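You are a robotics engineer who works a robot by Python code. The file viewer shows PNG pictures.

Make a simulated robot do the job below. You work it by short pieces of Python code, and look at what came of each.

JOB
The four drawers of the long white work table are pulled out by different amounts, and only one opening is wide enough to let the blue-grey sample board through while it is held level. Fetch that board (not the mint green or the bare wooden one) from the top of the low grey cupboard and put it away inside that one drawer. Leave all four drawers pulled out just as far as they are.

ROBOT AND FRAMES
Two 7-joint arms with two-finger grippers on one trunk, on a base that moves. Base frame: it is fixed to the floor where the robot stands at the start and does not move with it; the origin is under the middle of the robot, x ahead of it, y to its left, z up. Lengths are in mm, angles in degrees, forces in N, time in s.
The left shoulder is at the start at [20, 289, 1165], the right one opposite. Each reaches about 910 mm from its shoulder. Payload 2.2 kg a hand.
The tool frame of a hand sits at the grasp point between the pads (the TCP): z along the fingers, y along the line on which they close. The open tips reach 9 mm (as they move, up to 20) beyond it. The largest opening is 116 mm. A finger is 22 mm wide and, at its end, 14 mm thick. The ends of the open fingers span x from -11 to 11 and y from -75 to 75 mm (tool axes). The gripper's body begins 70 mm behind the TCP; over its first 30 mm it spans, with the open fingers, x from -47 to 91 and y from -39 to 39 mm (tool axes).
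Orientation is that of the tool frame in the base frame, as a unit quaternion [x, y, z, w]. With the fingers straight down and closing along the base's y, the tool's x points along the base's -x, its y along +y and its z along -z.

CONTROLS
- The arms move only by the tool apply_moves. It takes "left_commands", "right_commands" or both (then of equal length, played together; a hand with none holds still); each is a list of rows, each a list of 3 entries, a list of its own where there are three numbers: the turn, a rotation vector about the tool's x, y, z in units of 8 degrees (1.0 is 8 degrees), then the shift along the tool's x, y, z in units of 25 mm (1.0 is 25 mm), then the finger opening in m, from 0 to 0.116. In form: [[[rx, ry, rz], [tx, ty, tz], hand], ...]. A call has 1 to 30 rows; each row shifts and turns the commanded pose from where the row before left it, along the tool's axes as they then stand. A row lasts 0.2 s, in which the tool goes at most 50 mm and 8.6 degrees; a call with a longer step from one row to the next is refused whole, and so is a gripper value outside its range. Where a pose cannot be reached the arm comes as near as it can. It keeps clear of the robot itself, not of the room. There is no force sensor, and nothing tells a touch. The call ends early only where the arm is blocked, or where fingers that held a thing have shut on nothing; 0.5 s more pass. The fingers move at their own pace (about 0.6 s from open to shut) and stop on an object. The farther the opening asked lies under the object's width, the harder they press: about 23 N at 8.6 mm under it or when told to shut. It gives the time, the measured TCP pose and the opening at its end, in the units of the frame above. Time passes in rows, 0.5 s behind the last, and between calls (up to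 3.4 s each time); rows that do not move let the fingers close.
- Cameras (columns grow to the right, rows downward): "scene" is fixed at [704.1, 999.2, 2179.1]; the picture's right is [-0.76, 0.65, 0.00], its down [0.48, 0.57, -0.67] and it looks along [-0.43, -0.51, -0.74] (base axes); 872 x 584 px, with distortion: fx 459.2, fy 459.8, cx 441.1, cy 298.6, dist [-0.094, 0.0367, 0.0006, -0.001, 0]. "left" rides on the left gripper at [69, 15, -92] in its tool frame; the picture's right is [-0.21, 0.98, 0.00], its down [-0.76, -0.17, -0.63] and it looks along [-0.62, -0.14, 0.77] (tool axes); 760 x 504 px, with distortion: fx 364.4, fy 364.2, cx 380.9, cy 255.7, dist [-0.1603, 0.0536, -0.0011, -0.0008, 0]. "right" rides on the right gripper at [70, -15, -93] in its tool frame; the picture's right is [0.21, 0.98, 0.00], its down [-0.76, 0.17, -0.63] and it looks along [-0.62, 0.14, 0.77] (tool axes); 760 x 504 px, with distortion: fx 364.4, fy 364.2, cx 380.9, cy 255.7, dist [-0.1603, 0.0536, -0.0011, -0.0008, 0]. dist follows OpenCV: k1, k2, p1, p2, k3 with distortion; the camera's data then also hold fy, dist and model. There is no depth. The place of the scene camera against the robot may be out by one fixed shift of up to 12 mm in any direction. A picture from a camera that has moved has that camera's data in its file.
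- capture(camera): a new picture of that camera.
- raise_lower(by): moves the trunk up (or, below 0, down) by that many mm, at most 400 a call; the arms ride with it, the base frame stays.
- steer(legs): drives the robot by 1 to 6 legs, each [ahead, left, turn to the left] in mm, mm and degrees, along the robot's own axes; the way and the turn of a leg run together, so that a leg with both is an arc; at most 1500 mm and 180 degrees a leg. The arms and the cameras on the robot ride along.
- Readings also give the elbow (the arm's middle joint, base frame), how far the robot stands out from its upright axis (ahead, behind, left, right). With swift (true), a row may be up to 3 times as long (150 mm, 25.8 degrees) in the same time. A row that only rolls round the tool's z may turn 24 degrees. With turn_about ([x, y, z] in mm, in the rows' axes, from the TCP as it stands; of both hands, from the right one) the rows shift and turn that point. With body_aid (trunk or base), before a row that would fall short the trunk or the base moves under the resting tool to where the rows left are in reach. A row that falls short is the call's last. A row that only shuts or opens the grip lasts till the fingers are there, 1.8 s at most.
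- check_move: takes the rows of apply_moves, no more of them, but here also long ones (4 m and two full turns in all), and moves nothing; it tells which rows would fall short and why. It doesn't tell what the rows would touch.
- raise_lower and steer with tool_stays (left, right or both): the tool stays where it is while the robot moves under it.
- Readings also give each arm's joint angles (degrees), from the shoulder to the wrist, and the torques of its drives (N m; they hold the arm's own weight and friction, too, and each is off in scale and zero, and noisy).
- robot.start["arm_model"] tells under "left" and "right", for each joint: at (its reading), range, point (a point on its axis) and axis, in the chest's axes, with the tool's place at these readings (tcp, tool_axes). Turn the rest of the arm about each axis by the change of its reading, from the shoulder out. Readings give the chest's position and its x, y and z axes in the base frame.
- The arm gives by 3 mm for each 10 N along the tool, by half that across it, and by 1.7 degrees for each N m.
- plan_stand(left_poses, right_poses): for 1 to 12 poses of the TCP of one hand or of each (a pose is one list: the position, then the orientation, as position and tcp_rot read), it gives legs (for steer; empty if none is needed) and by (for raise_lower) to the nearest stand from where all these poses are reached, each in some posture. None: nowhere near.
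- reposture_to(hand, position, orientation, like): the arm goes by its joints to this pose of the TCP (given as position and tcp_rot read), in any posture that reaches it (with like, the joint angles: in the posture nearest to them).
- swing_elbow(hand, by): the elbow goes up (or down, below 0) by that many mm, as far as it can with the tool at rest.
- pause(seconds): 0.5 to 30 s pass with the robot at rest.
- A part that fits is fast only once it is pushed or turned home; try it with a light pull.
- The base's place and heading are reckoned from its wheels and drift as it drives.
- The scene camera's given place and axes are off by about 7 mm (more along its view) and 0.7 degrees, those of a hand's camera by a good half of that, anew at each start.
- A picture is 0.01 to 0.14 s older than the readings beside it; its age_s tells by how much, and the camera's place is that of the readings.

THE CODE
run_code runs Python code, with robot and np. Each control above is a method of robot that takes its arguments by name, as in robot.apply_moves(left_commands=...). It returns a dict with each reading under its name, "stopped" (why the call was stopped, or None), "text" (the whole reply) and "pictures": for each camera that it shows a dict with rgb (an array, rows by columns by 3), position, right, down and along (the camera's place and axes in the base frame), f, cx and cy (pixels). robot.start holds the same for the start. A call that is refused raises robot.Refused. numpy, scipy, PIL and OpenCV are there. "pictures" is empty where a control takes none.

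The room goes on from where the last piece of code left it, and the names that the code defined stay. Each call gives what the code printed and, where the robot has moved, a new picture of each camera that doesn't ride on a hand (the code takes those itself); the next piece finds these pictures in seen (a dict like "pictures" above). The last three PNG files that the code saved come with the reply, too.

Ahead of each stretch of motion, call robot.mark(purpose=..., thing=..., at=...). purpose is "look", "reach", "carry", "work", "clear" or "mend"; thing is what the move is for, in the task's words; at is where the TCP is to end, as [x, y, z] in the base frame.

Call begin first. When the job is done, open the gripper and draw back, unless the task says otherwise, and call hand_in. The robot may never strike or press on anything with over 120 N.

Request:
begin()

```text
The code runs in /workdir/runs/start0.
time: 0.0
left_position: [484.9, 376.1, 1120.4]
left_tcp_rot: [-0.001, 1.0, -0.002, 0.0]
left_grip_width: 114.5
left_joint angles: [157.8, 6.2, -7.9, 100.2, -3.2, -56.9, -7.9]
left_joint torques: [15.54, -3.52, -1.51, -8.37, -0.2, -0.03, 0.05]
left_elbow: [182.4, 331.5, 1486.3]
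right_position: [399.3, -47.4, 1187.3]
right_tcp_rot: [0.0, 1.0, -0.001, 0.0]
right_grip_width: 114.4
right_joint angles: [163.4, -2.7, 37.5, 99.3, -8.9, -65.9, 40.5]
right_joint torques: [14.36, 6.11, 1.57, -7.79, -0.18, -0.2, 0.11]
right_elbow: [148.0, -253.1, 1508.2]
trunk travel left (down, up): [-309.0, 181.0]
robot x, y, heading: [1.4, -3.8, -0.0]
stands out: [534.0, 275.0, 452.0, 352.0]
chest position: [4.2, 2.2, 1164.9]
chest axes: [[1.0, 0.0, -0.0033], [0.0, 1.0, -0.0016], [0.0033, 0.0016, 1.0]]
at 0 s; pictures: scene
```

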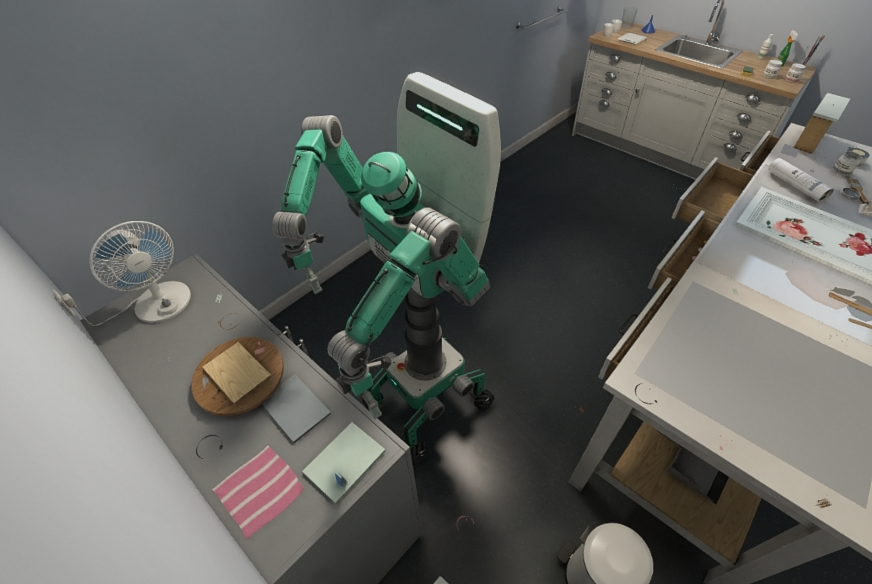

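```python
from PIL import Image
import cv2, json
print({k:v for k,v in robot.start.items() if k not in ('pictures','text')})
S=robot.start['pictures']['scene']
print({k:v for k,v in S.items() if k!='rgb'})
L=robot.capture(camera='left'); R=robot.capture(camera='right')
print(L['text'])
Lp=L['pictures']['left'];Rp=R['pictures']['right']
print({k:v for k,v in Lp.items() if k!='rgb'})
Image.fromarray(S['rgb']).resize((1744,1168),Image.LANCZOS).save('s.png')
Image.fromarray(Lp['rgb']).resize((1520,1008),Image.LANCZOS).save('l.png')
Image.fromarray(Rp['rgb']).resize((1520,1008),Image.LANCZOS).save('r.png')
```

```text
{'stopped': None, 'time': 0.0, 'left_position': [484.9, 376.1, 1120.4], 'left_tcp_rot': [-0.001, 1.0, -0.002, 0.0], 'left_grip_width': 114.5, 'left_joint angles': [157.8, 6.2, -7.9, 100.2, -3.2, -56.9, -7.9], 'left_joint torques': [15.54, -3.52, -1.51, -8.37, -0.2, -0.03, 0.05], 'left_elbow': [182.4, 331.5, 1486.3], 'right_position': [399.3, -47.4, 1187.3], 'right_tcp_rot': [0.0, 1.0, -0.001, 0.0], 'right_grip_width': 114.4, 'right_joint angles': [163.4, -2.7, 37.5, 99.3, -8.9, -65.9, 40.5], 'right_joint torques': [14.36, 6.11, 1.57, -7.79, -0.18, -0.2, 0.11], 'right_elbow': [148.0, -253.1, 1508.2], 'trunk travel left (down, up)': [-309.0, 181.0], 'robot x, y, heading': [1.4, -3.8, -0.0], 'stands out': [534.0, 275.0, 452.0, 352.0], 'chest position': [4.2, 2.2, 1164.9], 'chest axes': [[1.0, 0.0, -0.0033], [0.0, 1.0, -0.0016], [0.0033, 0.0016, 1.0]], 'arm_model': {'left': {'at': [157.79, 6.16, -7.87, 100.17, -3.21, -56.88, -7.88], 'range': [[-66.0, 170.0], [-23.0, 147.0], [-147.0, 147.0], [2.0, 144.0], [-164.0, 164.0], [-115.0, 115.0], [-172.0, 172.0]], 'point': [[16.1, 213.8, 1.4], [16.1, 286.8, 1.5], [56.8, 298.3, 102.2], [180.3, 329.6, 325.1], [286.4, 346.0, 293.1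], [476.6, 372.5, 169.4], [476.9, 372.6, 114.4]], 'axis': [[0.0, -1.0, -0.0016], [-0.927, -0.0006, 0.3749], [-0.3728, -0.1058, -0.9219], [-0.1668, 0.9849, -0.0456], [-0.8327, -0.1159, 0.5415], [0.137, -0.9906, -0.0014], [-0.0056, -0.0022, 1.0]], 'slides': [False, False, False, False, False, False, False], 'tcp': [477.8, 373.0, -38.2], 'tool_axes': [[-1.0, 0.0001, -0.0056], [0.0001, 1.0, 0.0022], [0.0056, 0.0022, -1.0]]}, 'right': {'at': [163.36, -2.66, 37.54, 99.34, -8.86, -65.88, 40.51], 'range': [[-66.0, 170.0], [-23.0, 147.0], [-147.0, 147.0], [2.0, 144.0], [-164.0, 164.0], [-115.0, 115.0], [-172.0, 172.0]], 'point': [[16.1, -217.4, 0.8], [16.1, -290.4, 0.6], [47.0, -285.5, 105.3], [142.6, -255.0, 341.6], [230.0, -186.7, 326.5], [389.2, -51.0, 234.5], [389.5, -50.9, 179.5]], 'axis': [[0.0, -1.0, -0.0016], [0.9591, 0.0004, -0.2831], [0.2828, 0.045, 0.9581], [-0.5949, 0.7918, 0.1384], [0.6966, 0.5937, -0.4029], [0.6495, -0.7603, 0.0025], [0.0064, 0.0021, -1.0]], 'slides': [False, False, False, False, False, False, False], 'tcp': [390.5, -50.6, 26.9], 'tool_axes': [[-1.0, 0.0001, -0.0064], [0.0, 1.0, 0.0021], [0.0064, 0.0021, -1.0]]}}}
{'position': array([ 704.1,  999.2, 2179.1]), 'right': array([-0.7632,  0.6462,  0.    ]), 'down': array([ 0.4789,  0.5656, -0.6714]), 'along': array([-0.4338, -0.5124, -0.7411]), 'f': 459.2, 'cx': 441.1, 'cy': 298.6, 'fy': 459.8, 'dist': array([-0.094 ,  0.0367,  0.0006, -0.001 ,  0.    ]), 'model': 'radial', 'age_s': 0.1}
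taken
{'position': array([ 415.6,  393.1, 1211.8]), 'right': array([ 2.152e-01,  9.766e-01, -5.000e-04]), 'down': array([ 0.7568, -0.1664,  0.6321]), 'along': array([ 0.6172, -0.1364, -0.7749]), 'f': 364.4, 'cx': 380.9, 'cy': 255.7, 'fy': 364.2, 'dist': array([-0.1603,  0.0536, -0.0011, -0.0008,  0.    ]), 'model': 'radial', 'age_s': 0.088}
at 0 s; pictures: s.png, l.png, r.png
```

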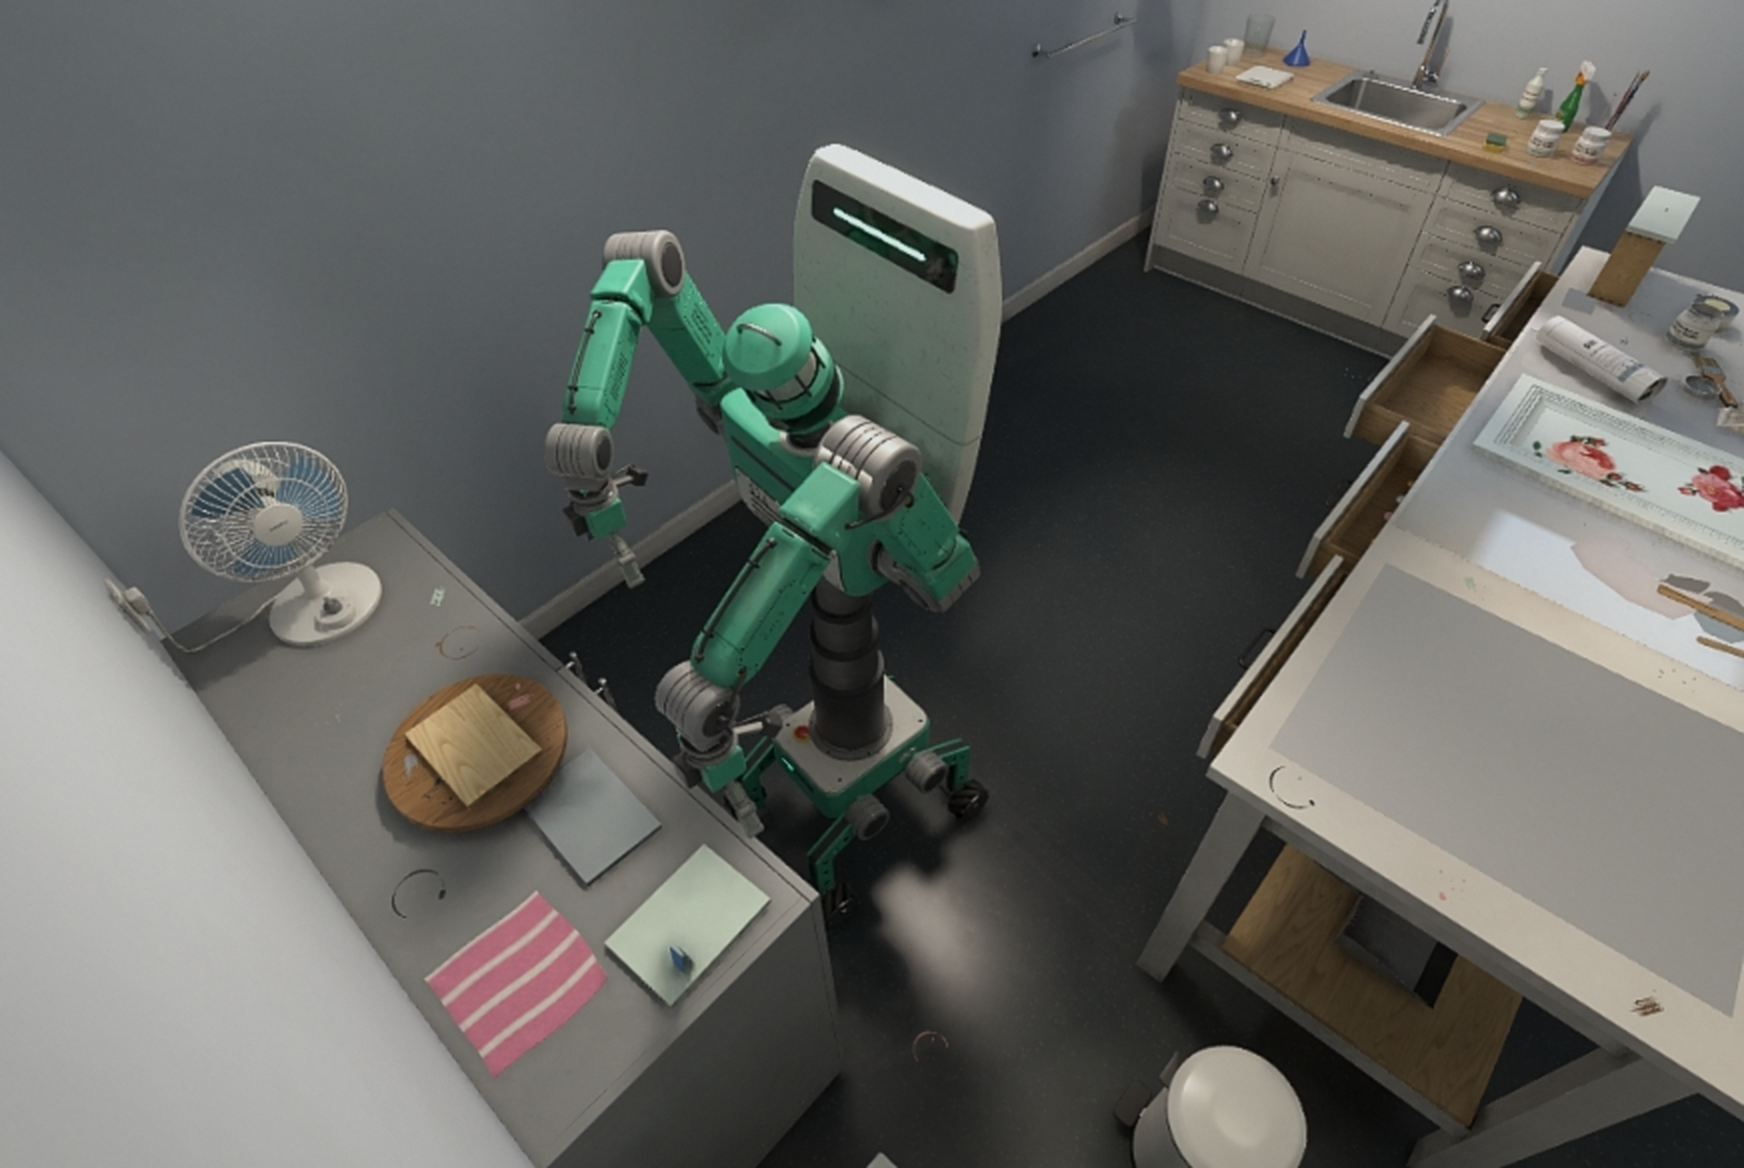

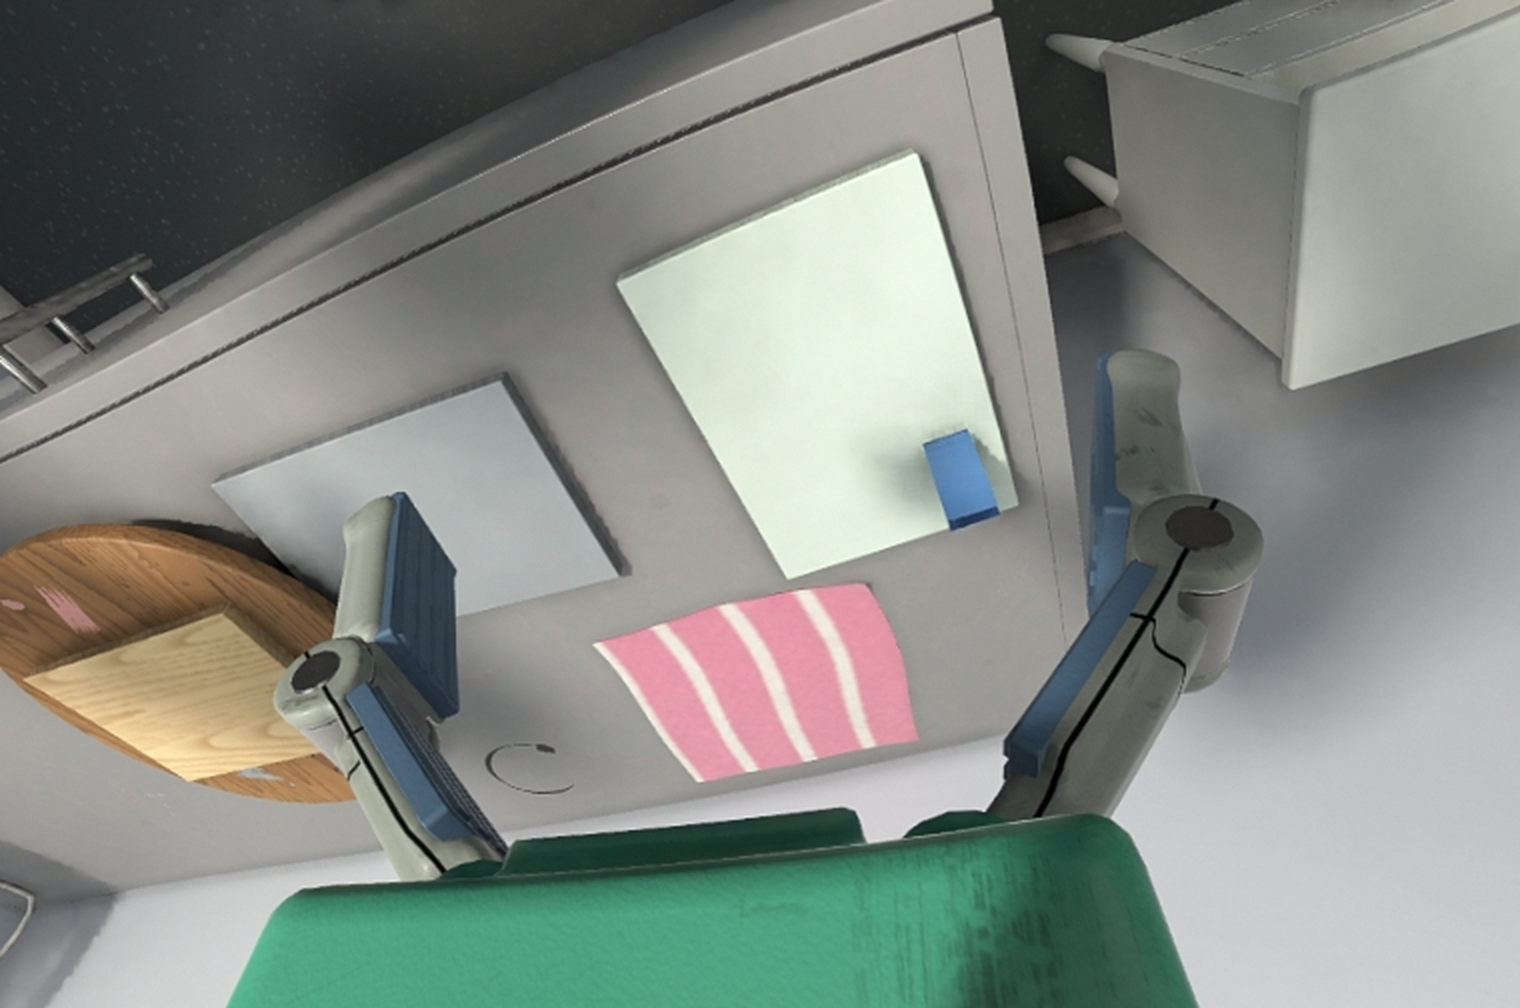

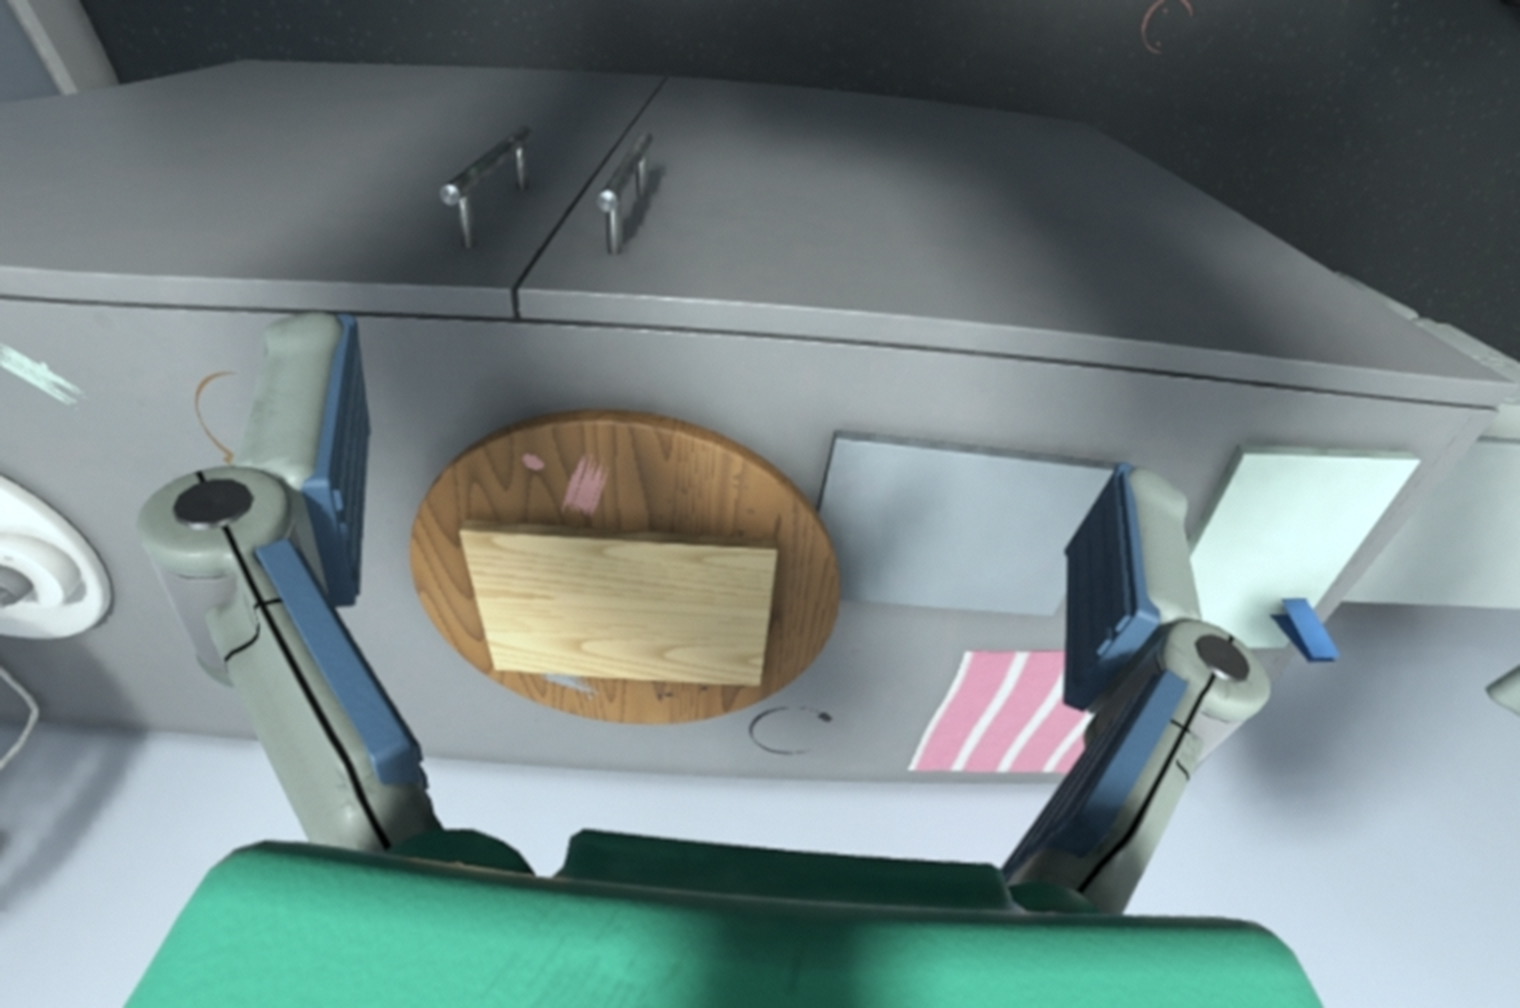

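```python
from scipy.spatial.transform import Rotation as Rot
np.set_printoptions(precision=1,suppress=True)
def KD(P): return np.array([[P['f'],0,P['cx']],[0,P.get('fy',P['f']),P['cy']],[0,0,1.]]),np.array(P['dist'],float)
def RM(P): return np.array([P['right'],P['down'],P['along']],float)
def ray(P,uv):
    K,D=KD(P)
    n=cv2.undistortPointsIter(np.array([[uv]],float),K,D,None,None,(3,100,1e-9))[0,0]
    d=RM(P).T@np.array([n[0],n[1],1.]); return np.array(P['position'],float),d/np.linalg.norm(d)
def onz(P,uv,z):
    o,d=ray(P,uv); return o+d*(z-o[2])/d[2]
def proj(P,X):
    K,D=KD(P); X=np.atleast_2d(np.array(X,float)); c=(X-np.array(P['position']))@RM(P).T
    return cv2.projectPoints(c,np.zeros(3),np.zeros(3),K,D)[0][:,0]
def tri(obs):
    A=np.zeros((3,3));b=np.zeros(3)
    for P,uv in obs:
        o,d=ray(P,uv);M=np.eye(3)-np.outer(d,d);A+=M;b+=M@o
    X=np.linalg.solve(A,b)
    return X,[np.round(proj(P,X)[0]-np.array(uv),1) for P,uv in obs]
from PIL import ImageDraw
def crop(P,box,s,name,pts=None,grid=20,gain=1):
    x0,y0,x1,y1=box
    a=np.clip(P['rgb'].astype(float)*gain,0,255).astype(np.uint8)
    im=Image.fromarray(a).crop(box).resize(((x1-x0)*s,(y1-y0)*s),Image.BICUBIC)
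    d=ImageDraw.Draw(im)
    if grid:
        for x in range(-(-x0//grid)*grid,x1,grid):
            d.line([((x-x0+.5)*s,0),((x-x0+.5)*s,8)],fill='yellow');d.text(((x-x0+.5)*s+2,8),str(x),fill='yellow')
        for y in range(-(-y0//grid)*grid,y1,grid):
            d.line([(0,(y-y0+.5)*s),(8,(y-y0+.5)*s)],fill='yellow');d.text((10,(y-y0+.5)*s-5),str(y),fill='yellow')
    if pts is not None:
        for u,v in pts:
            X=(u-x0+.5)*s;Y=(v-y0+.5)*s; d.ellipse([X-2,Y-2,X+2,Y+2],outline='red')
    im.save(name)
crop(S,(180,320,420,520),6,'s.png')
crop(Lp,(80,140,340,340),6,'l.png')
crop(Rp,(380,140,640,340),6,'r.png')
```

```text
at 0 s; pictures: s.png, l.png, r.png
```

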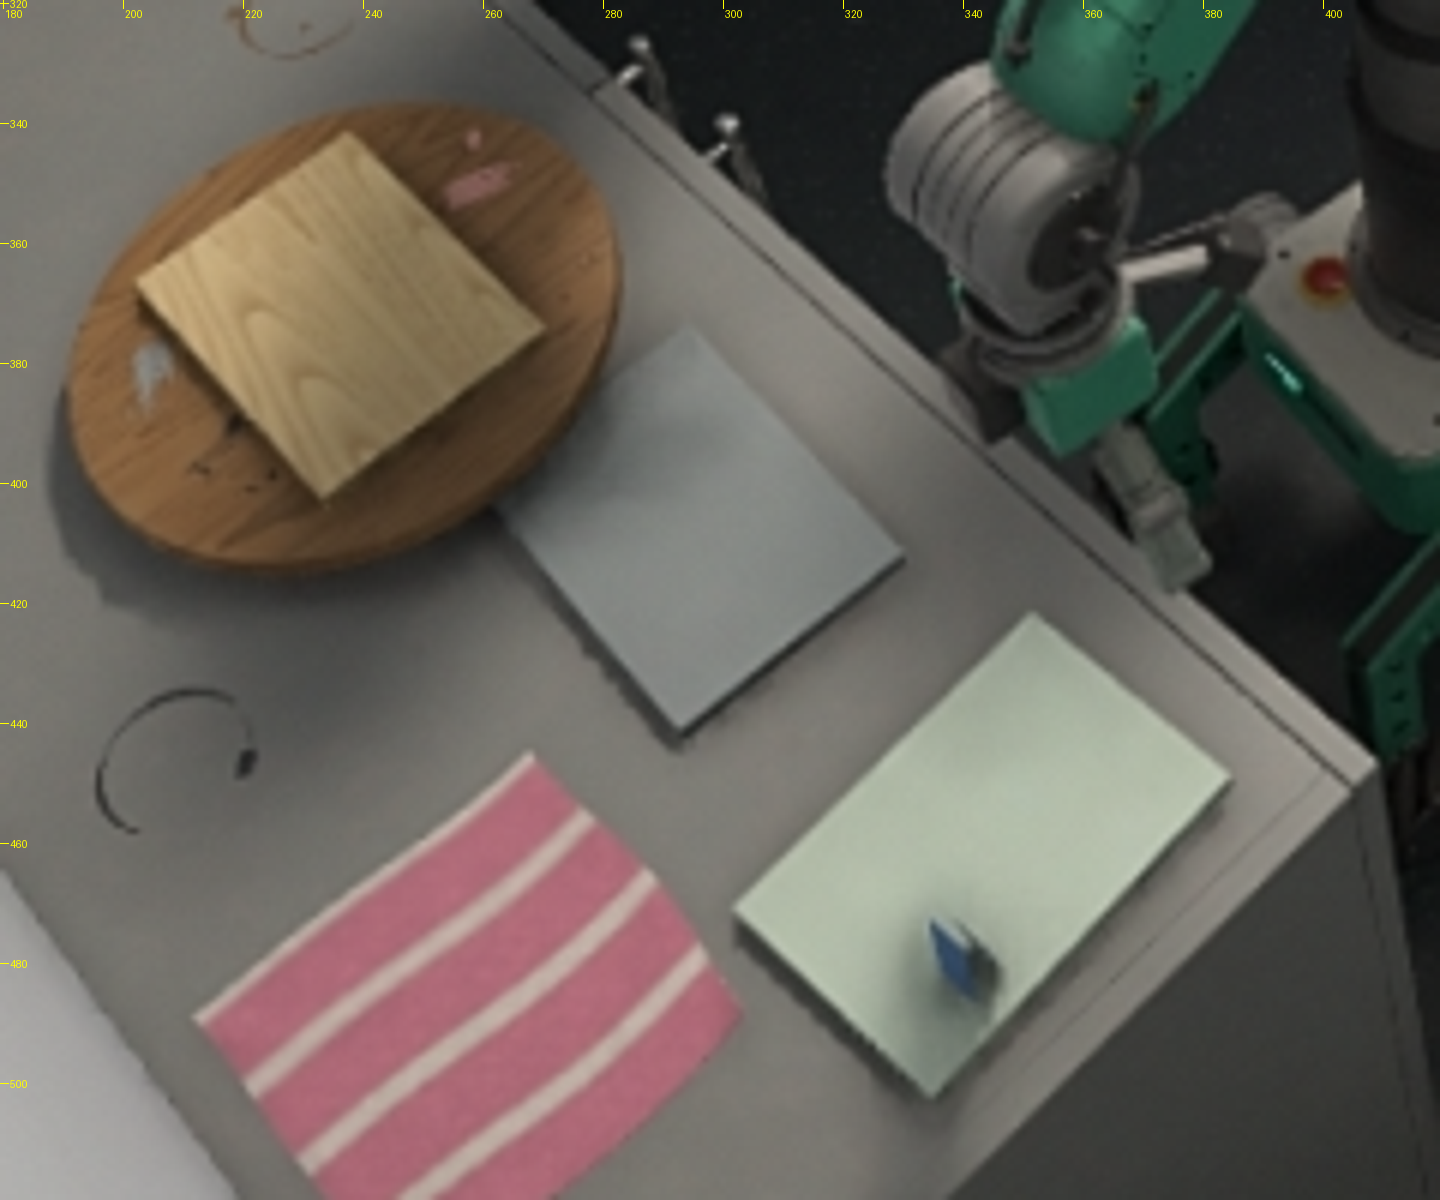

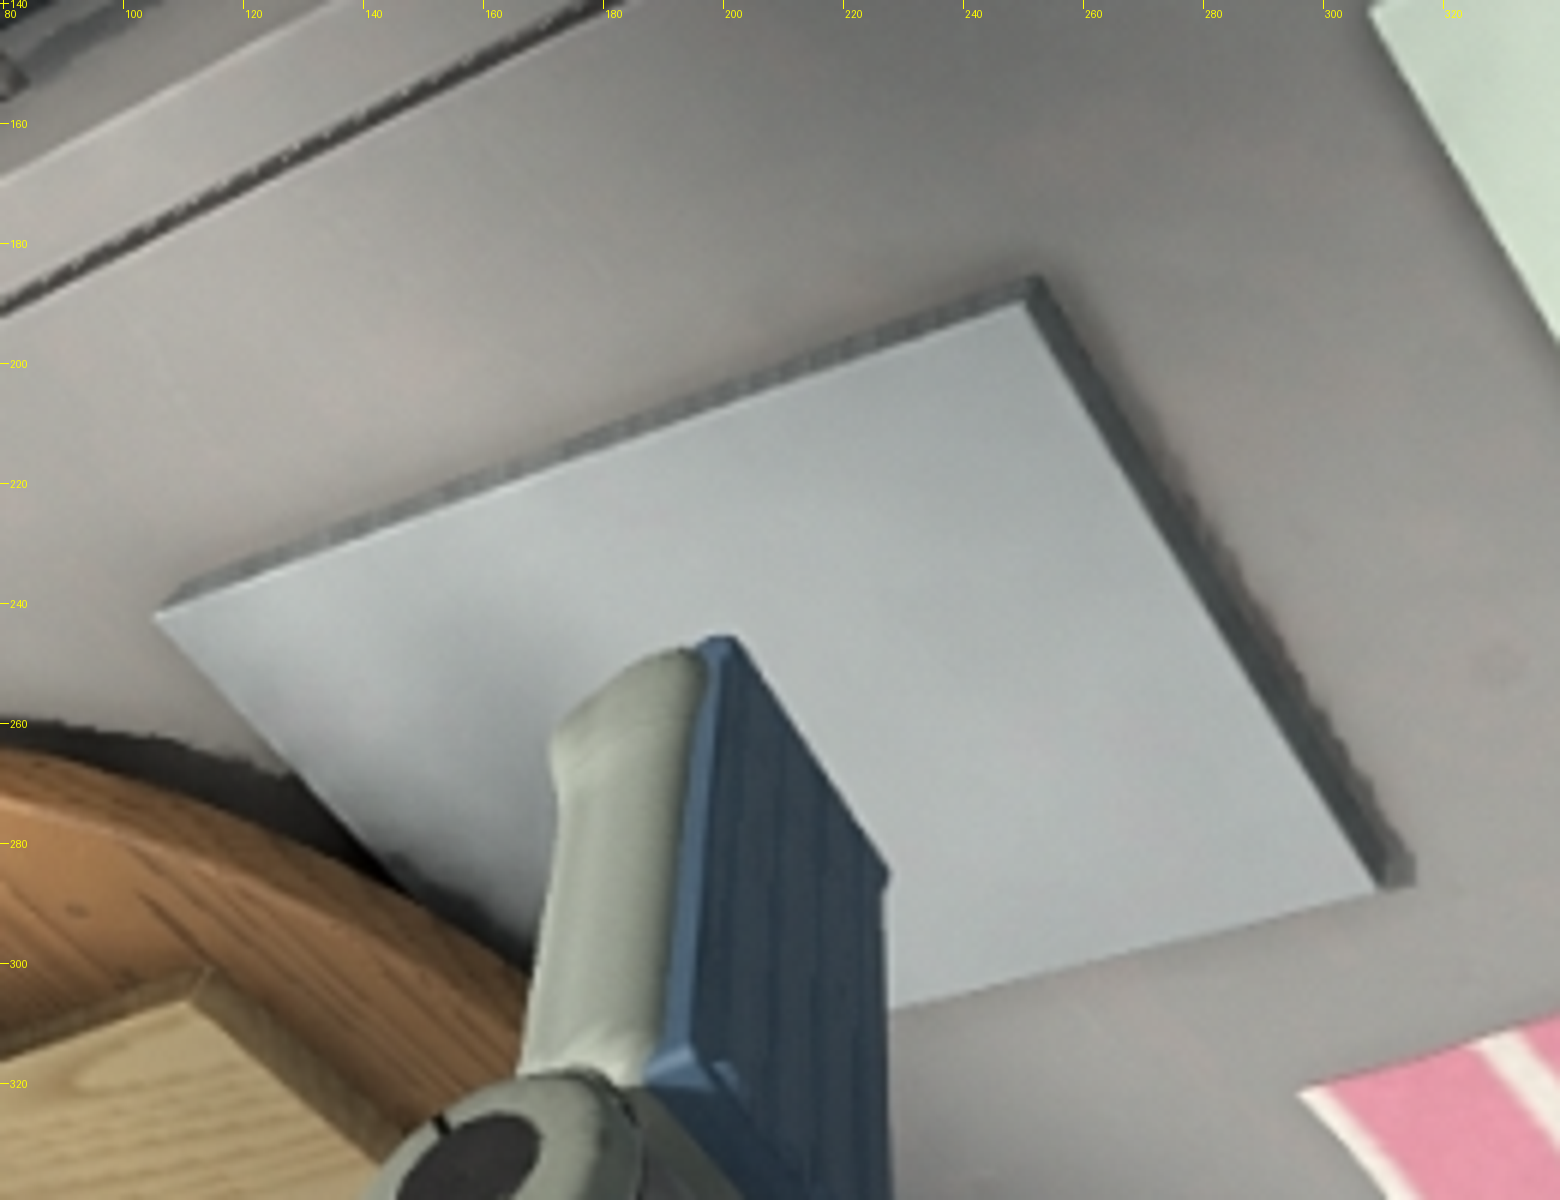

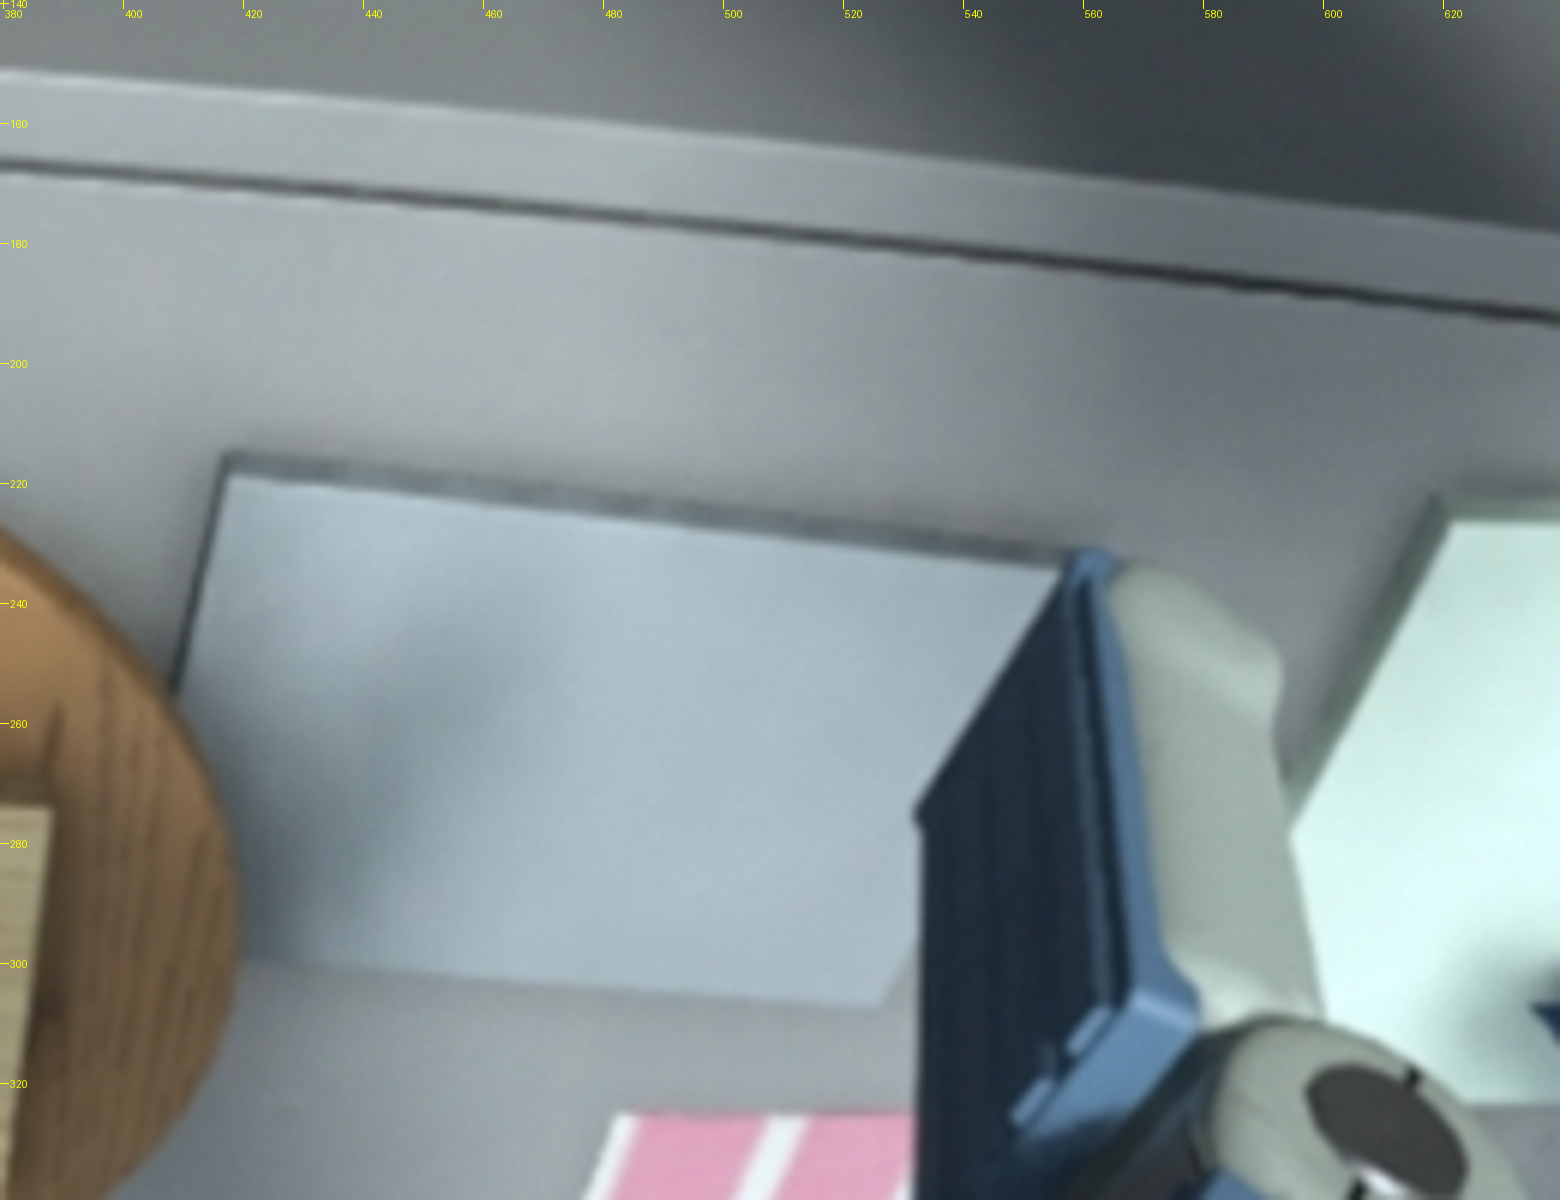

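```python
def c2(box,s,x,y): return (box[0]+x/s-.5, box[1]+y/s-.5)
s_=lambda x,y:c2((180,320),6,x,y); l_=lambda x,y:c2((80,140),6,x,y); r_=lambda x,y:c2((380,140),6,x,y)
h=lambda x,y:(x/2-.5,y/2-.5)
pts={
'b_nr':[(S,s_(690,324)),(Lp,l_(154,617)),(Rp,r_(228,475))],
'b_nl':[(S,s_(905,551)),(Lp,l_(1022,301))],
'b_fl':[(S,s_(680,734)),(Lp,l_(1380,890)),(Rp,r_(879,1006))],
'm_nr':[(S,s_(1032,611)),(Lp,h(617,284)),(Rp,r_(1450,521))],
'm_nl':[(S,s_(1231,775)),(Lp,h(916,153)),(Rp,h(1418,459))],
'm_fr':[(S,s_(734,911)),(Lp,h(788,579))],
'm_fl':[(S,s_(931,1098)),(Lp,h(1016,505))],
'cloth':[(S,s_(531,751)),(Lp,l_(1298,1094)),(Rp,r_(617,1114))],
'cup_corner':[(S,s_(1377,762)),(Lp,h(990,-12))],
'cup_gap':[(S,s_(1352,788)),(Lp,h(996,16)),(Rp,h(1497,408))],
'w_nl':[(S,s_(546,326)),(Lp,l_(190,1000)),(Rp,h(777,549))],
'w_fr':[(S,s_(136,287)),(Lp,h(188,780)),(Rp,h(495,670))],
'w_nr':[(S,s_(346,130)),(Lp,h(24,679)),(Rp,h(461,531))],
'doorgap':[(S,s_(592,94)),(Rp,h(517,319))],
'hand1':[(S,s_(728,123)),(Rp,h(607,200))],
}
for k,o in pts.items(): print(k,*tri(o))
crop(S,(580,100,820,400),5,'s.png',gain=1.3)
crop(S,(660,120,800,240),10,'l.png',gain=1.4,grid=10)
```

```text
b_nr [556.6  44.5 906.3] [array([-6.4, -0.8]), array([ -2.8, -12.4]), array([ 9.4, -0.6])]
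b_nl [529.  268.6 949.5] [array([-2.3, -2.9]), array([11.9, -6.7])]
b_fl [675.  254.3 905.4] [array([-6.6, -1.4]), array([ 2.2, -9.8]), array([ 7. , -1.3])]
m_nr [506.4 312.2 904.2] [array([-6.8,  0. ]), array([  3.9, -16.4]), array([ 6. , -1.3])]
m_nl [480.3 448.3 900.1] [array([-7. ,  0.7]), array([  8.9, -18.3]), array([ 3.6, -2.2])]
m_fr [689.8 358.1 918.2] [array([-4. , -3.2]), array([10. , -8.2])]
m_fl [668.9 486.9 907.8] [array([-5.8, -2. ]), array([ 10.7, -11.4])]
cloth [737.1 209.7 897. ] [array([-6.6, -1.6]), array([ 0.5, -8.6]), array([ 7.5, -1.2])]
cup_corner [420.7 486.3 887. ] [array([-6.9,  1.8]), array([ 10.8, -31. ])]
cup_gap [436.7 488.1 885.4] [array([-6.7,  1.5]), array([ 10.4, -21.2]), array([ 2.6, -2.7])]
w_nl [621.1  23.2 942.3] [array([-6.2, -0.8]), array([ -4.5, -10.4]), array([10.2, -0.7])]
w_fr [ 781.8 -150.1  944. ] [array([-5.4, -2.7]), array([-3.6, -6.6]), array([11. , -1.2])]
w_nr [ 647.7 -170.   945.4] [array([-5.1, -1.4]), array([-7.6, -7.8]), array([11.2,  0. ])]
doorgap [ 515.7 -152.5  889. ] [array([-4.5, -1.8]), array([11.5, -9.2])]
hand1 [ 454.7 -118.5  836.4] [array([-4.2, -0.6]), array([ 9. , -9.3])]
at 0 s; pictures: s.png, l.png
```

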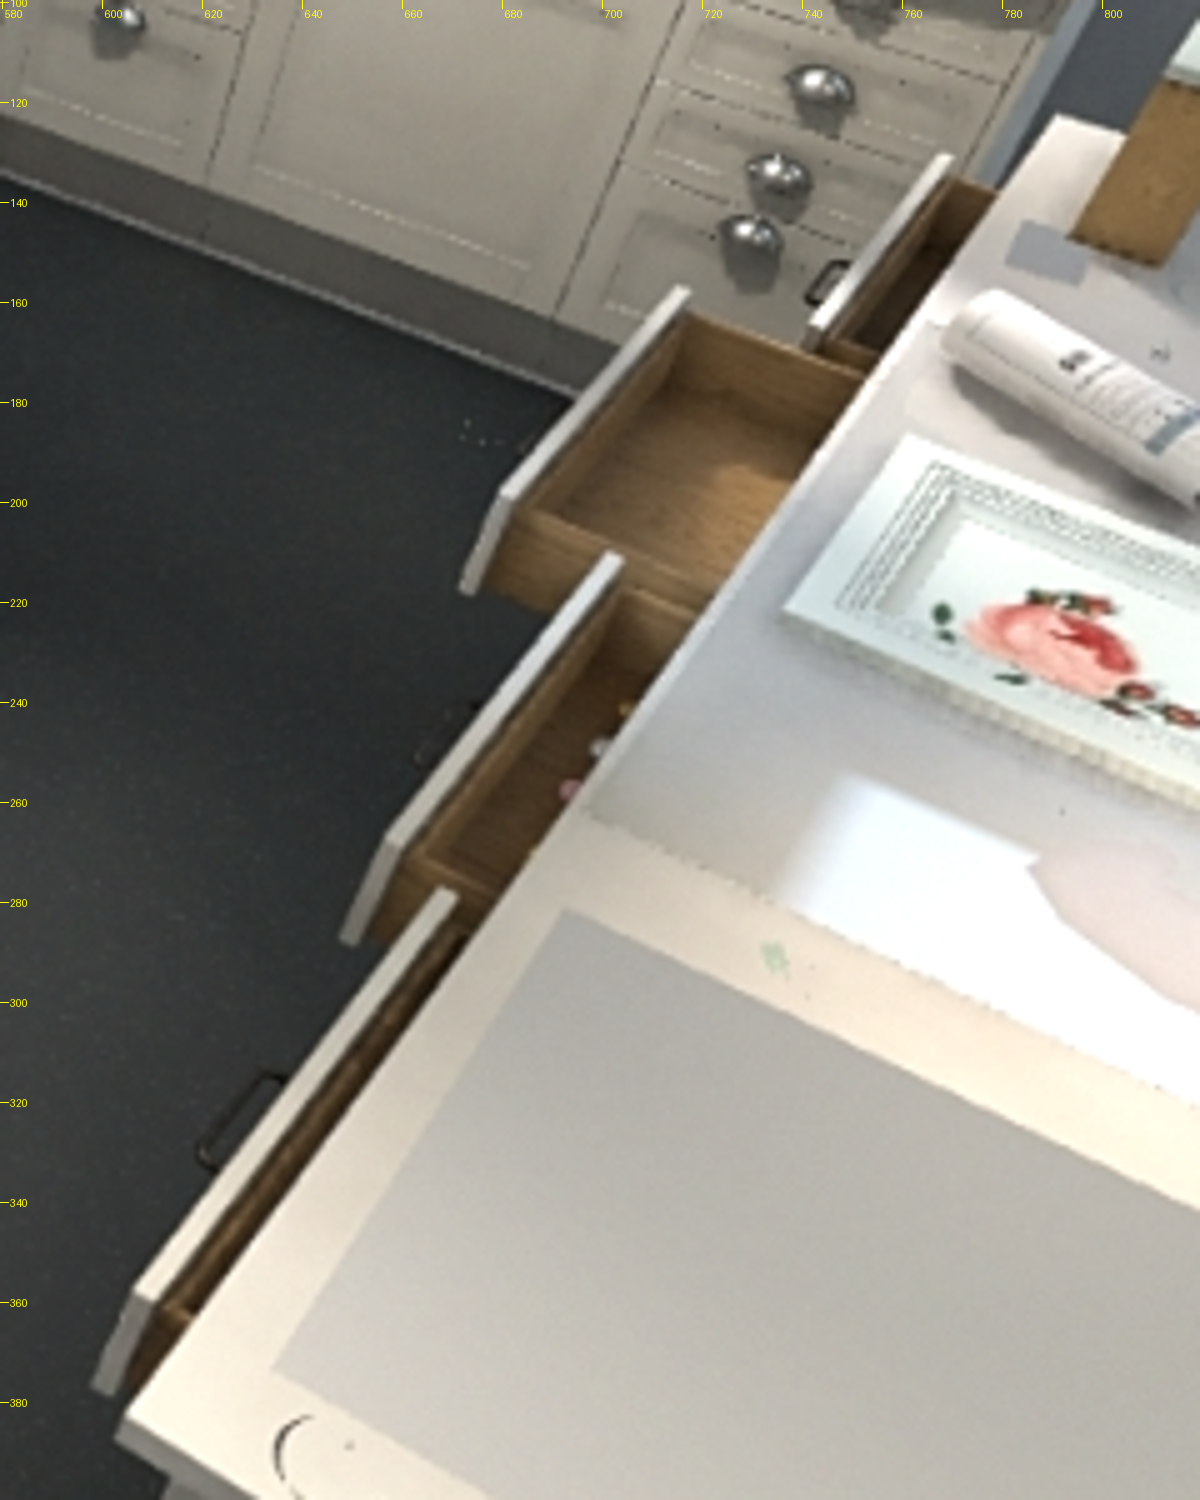

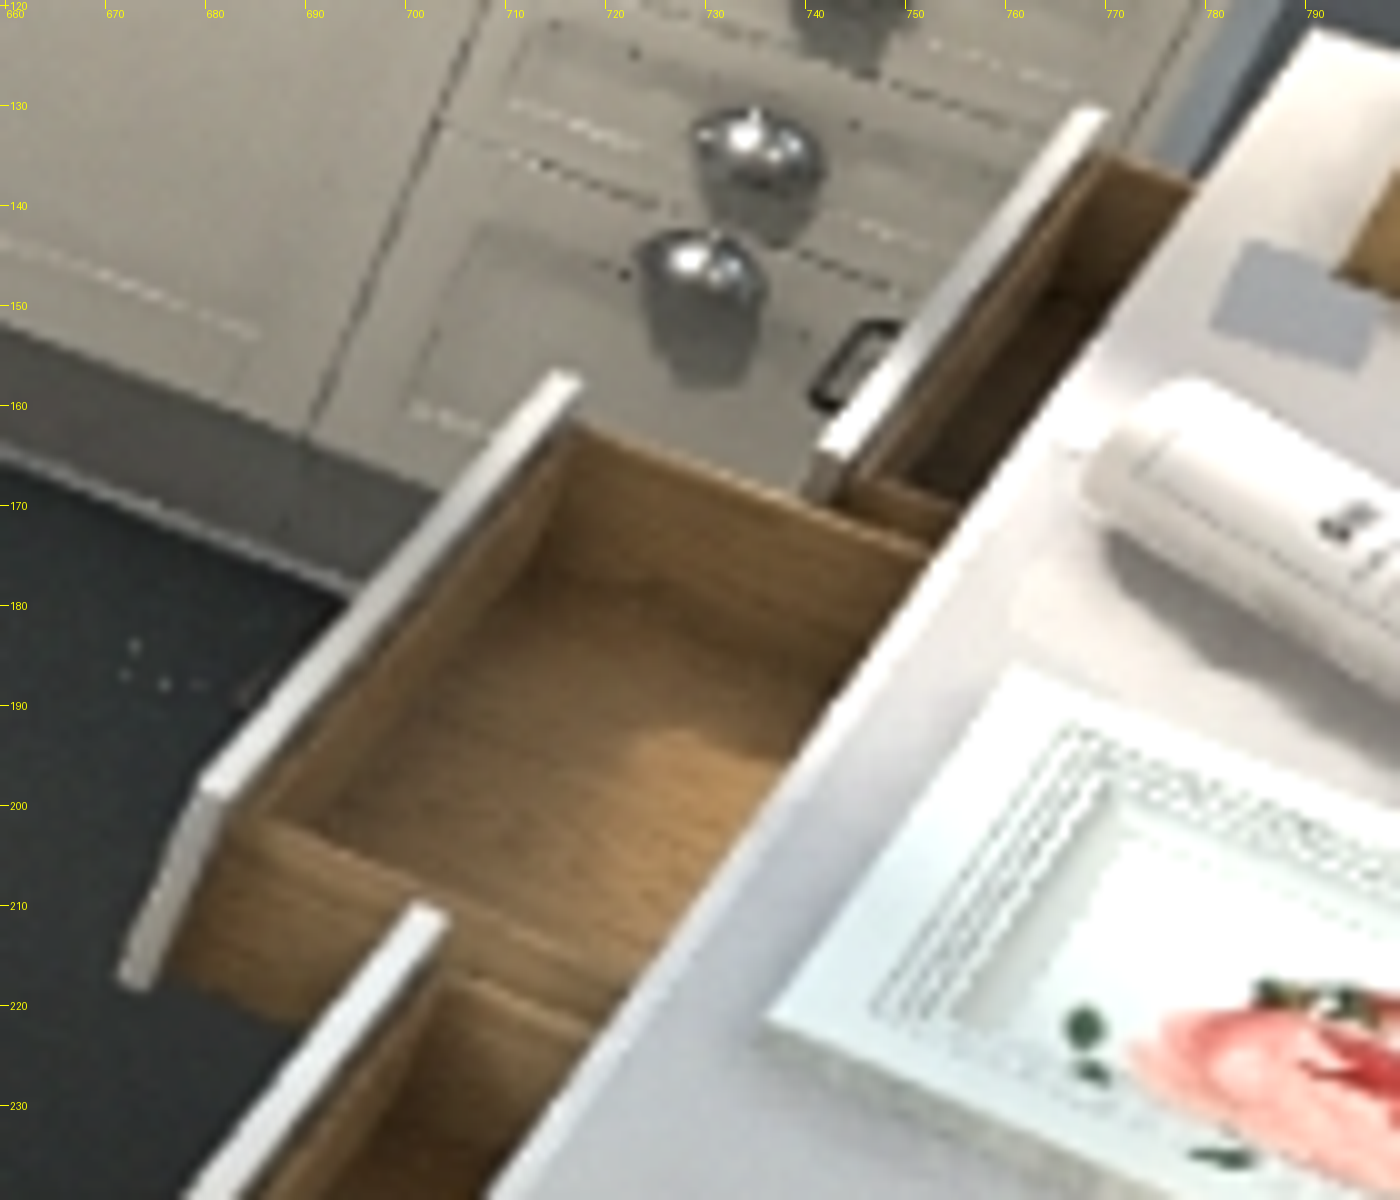

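```python
for k,o in pts.items():
    oo=[x for x in o if x[0] is not S]
    if len(oo)==2: print(k,*tri(oo))
from scipy.optimize import least_squares
def adj(P,p):
    Q=dict(P); R=Rot.from_rotvec(np.radians(p[:3])).as_matrix()
    for k in('right','down','along'): Q[k]=R@np.array(P[k],float)
    Q['position']=np.array(P['position'],float)+p[3:6]; return Q
use={k:v for k,v in pts.items() if k!='cup_corner'}
keys=list(use)
def res(x,verbose=False):
    cams={id(S):adj(S,x[:6]),id(Lp):adj(Lp,x[6:12]),id(Rp):adj(Rp,x[12:18])}
    r=list(x[:3]/0.5)+list(x[3:6]/8)+list(x[6:9]/.3)+list(x[9:12]/3)+list(x[12:15]/.3)+list(x[15:18]/3)
    for i,k in enumerate(keys):
        X=x[18+3*i:21+3*i]
        e=[proj(cams[id(P)],X)[0]-uv for P,uv in use[k]]
        if verbose: print(k,X,e)
        r+=list(np.concatenate(e)/0.6)
    return np.array(r)
x0=np.concatenate([np.zeros(18)]+[tri(use[k])[0] for k in keys])
sol=least_squares(res,x0,loss='soft_l1',f_scale=2)
np.set_printoptions(precision=2,suppress=True)
print(sol.x[:18].reshape(3,6));res(sol.x,True)
```

```text
b_nr [568.4  34.8 902.6] [array([-0.9, -4.5]), array([-1.1,  4. ])]
b_fl [685.7 247.1 904.3] [array([-0.4, -3. ]), array([-0.4,  2.2])]
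m_nr [515.  305.2 904.8] [array([-0.7, -5.1]), array([-1.5,  3.1])]
m_nl [487.3 439.3 905.5] [array([-0.1, -5.9]), array([-2.1,  2.8])]
cloth [751.1 202.4 893.9] [array([-0.3, -2.7]), array([-0.3,  2.2])]
cup_gap [444.2 478.  892.5] [array([ 0.5, -7.3]), array([-3.4,  3.1])]
w_nl [636.   12.8 936.8] [array([-0.5, -3.8]), array([-0.7,  3.6])]
w_fr [ 805.2 -170.   936.3] [array([ 0. , -2.1]), array([-0.4,  2.1])]
w_nr [ 666.3 -188.8  936. ] [array([-0.2, -3.3]), array([-0.7,  3.5])]
[[-0.65 -0.85  0.14  4.6  -2.83  2.4 ]
 [ 0.09  0.17 -0.23 -5.05  0.49  0.7 ]
 [-0.08 -0.04 -0.01  3.85 -0.1  -1.05]]
b_nr [565.84  33.35 903.45] [array([-0.03,  0.07]), array([-0.07, -0.33]), array([-0.08,  0.34])]
b_nl [546.33 232.6  903.56] [array([0.13, 0.15]), array([-0.05,  0.03])]
b_fl [685.77 245.07 902.04] [array([ 0.19, -0.36]), array([0.21, 0.13]), array([-0.14, -0.12])]
m_nr [514.21 304.11 902.72] [array([0.14, 0.25]), array([-0.07,  0.18]), array([ 0.12, -0.2 ])]
m_nl [487.19 440.18 902.04] [array([ 0.05, -0.13]), array([0.05, 0.14]), array([ 0.04, -0.21])]
m_fr [710.66 341.82 900.25] [array([-0.14, -0.11]), array([ 0.05, -0.05])]
m_fl [684.12 477.62 899.34] [array([-0.09, -0.03]), array([ 0.03, -0.03])]
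cloth [750.08 200.06 892.76] [array([-0.05,  0.11]), array([-0.08, -0.07]), array([0.04, 0.07])]
cup_gap [443.8  479.12 889.88] [array([ 0.01, -0.03]), array([ 0.01, -0.11]), array([-0.09,  0.16])]
w_nl [632.49  11.22 938.18] [array([-0.11,  0.69]), array([-0.26, -0.33]), array([-0.02,  0.33])]
w_fr [ 798.41 -168.64  938.72] [array([-0.32, -0.78]), array([0.19, 0.29]), array([ 0.2 , -0.42])]
w_nr [ 660.65 -187.14  939.13] [array([0.48, 0.34]), array([0.01, 0.01]), array([-0.17,  0.12])]
doorgap [ 532.89 -165.53  889.77] [array([-0.65, -0.24]), array([ 0.16, -0.14])]
hand1 [ 469.71 -127.58  842.95] [array([0.25, 0.04]), array([-0.06,  0.06])]
at 0 s; pictures: none, as the robot has not moved
```

```python
cal=sol.x[:18].copy()
Sc=adj(S,cal[:6]);Lc=adj(Lp,cal[6:12]);Rc=adj(Rp,cal[12:18])
crop(S,(550,340,700,510),8,'s.png',gain=1.4,grid=10)
crop(S,(330,300,520,490),7,'l.png',gain=2,grid=10)
crop(S,(540,0,872,220),5,'r.png',gain=1.2,grid=20)
```

```text
at 0 s; pictures: s.png, l.png, r.png
```

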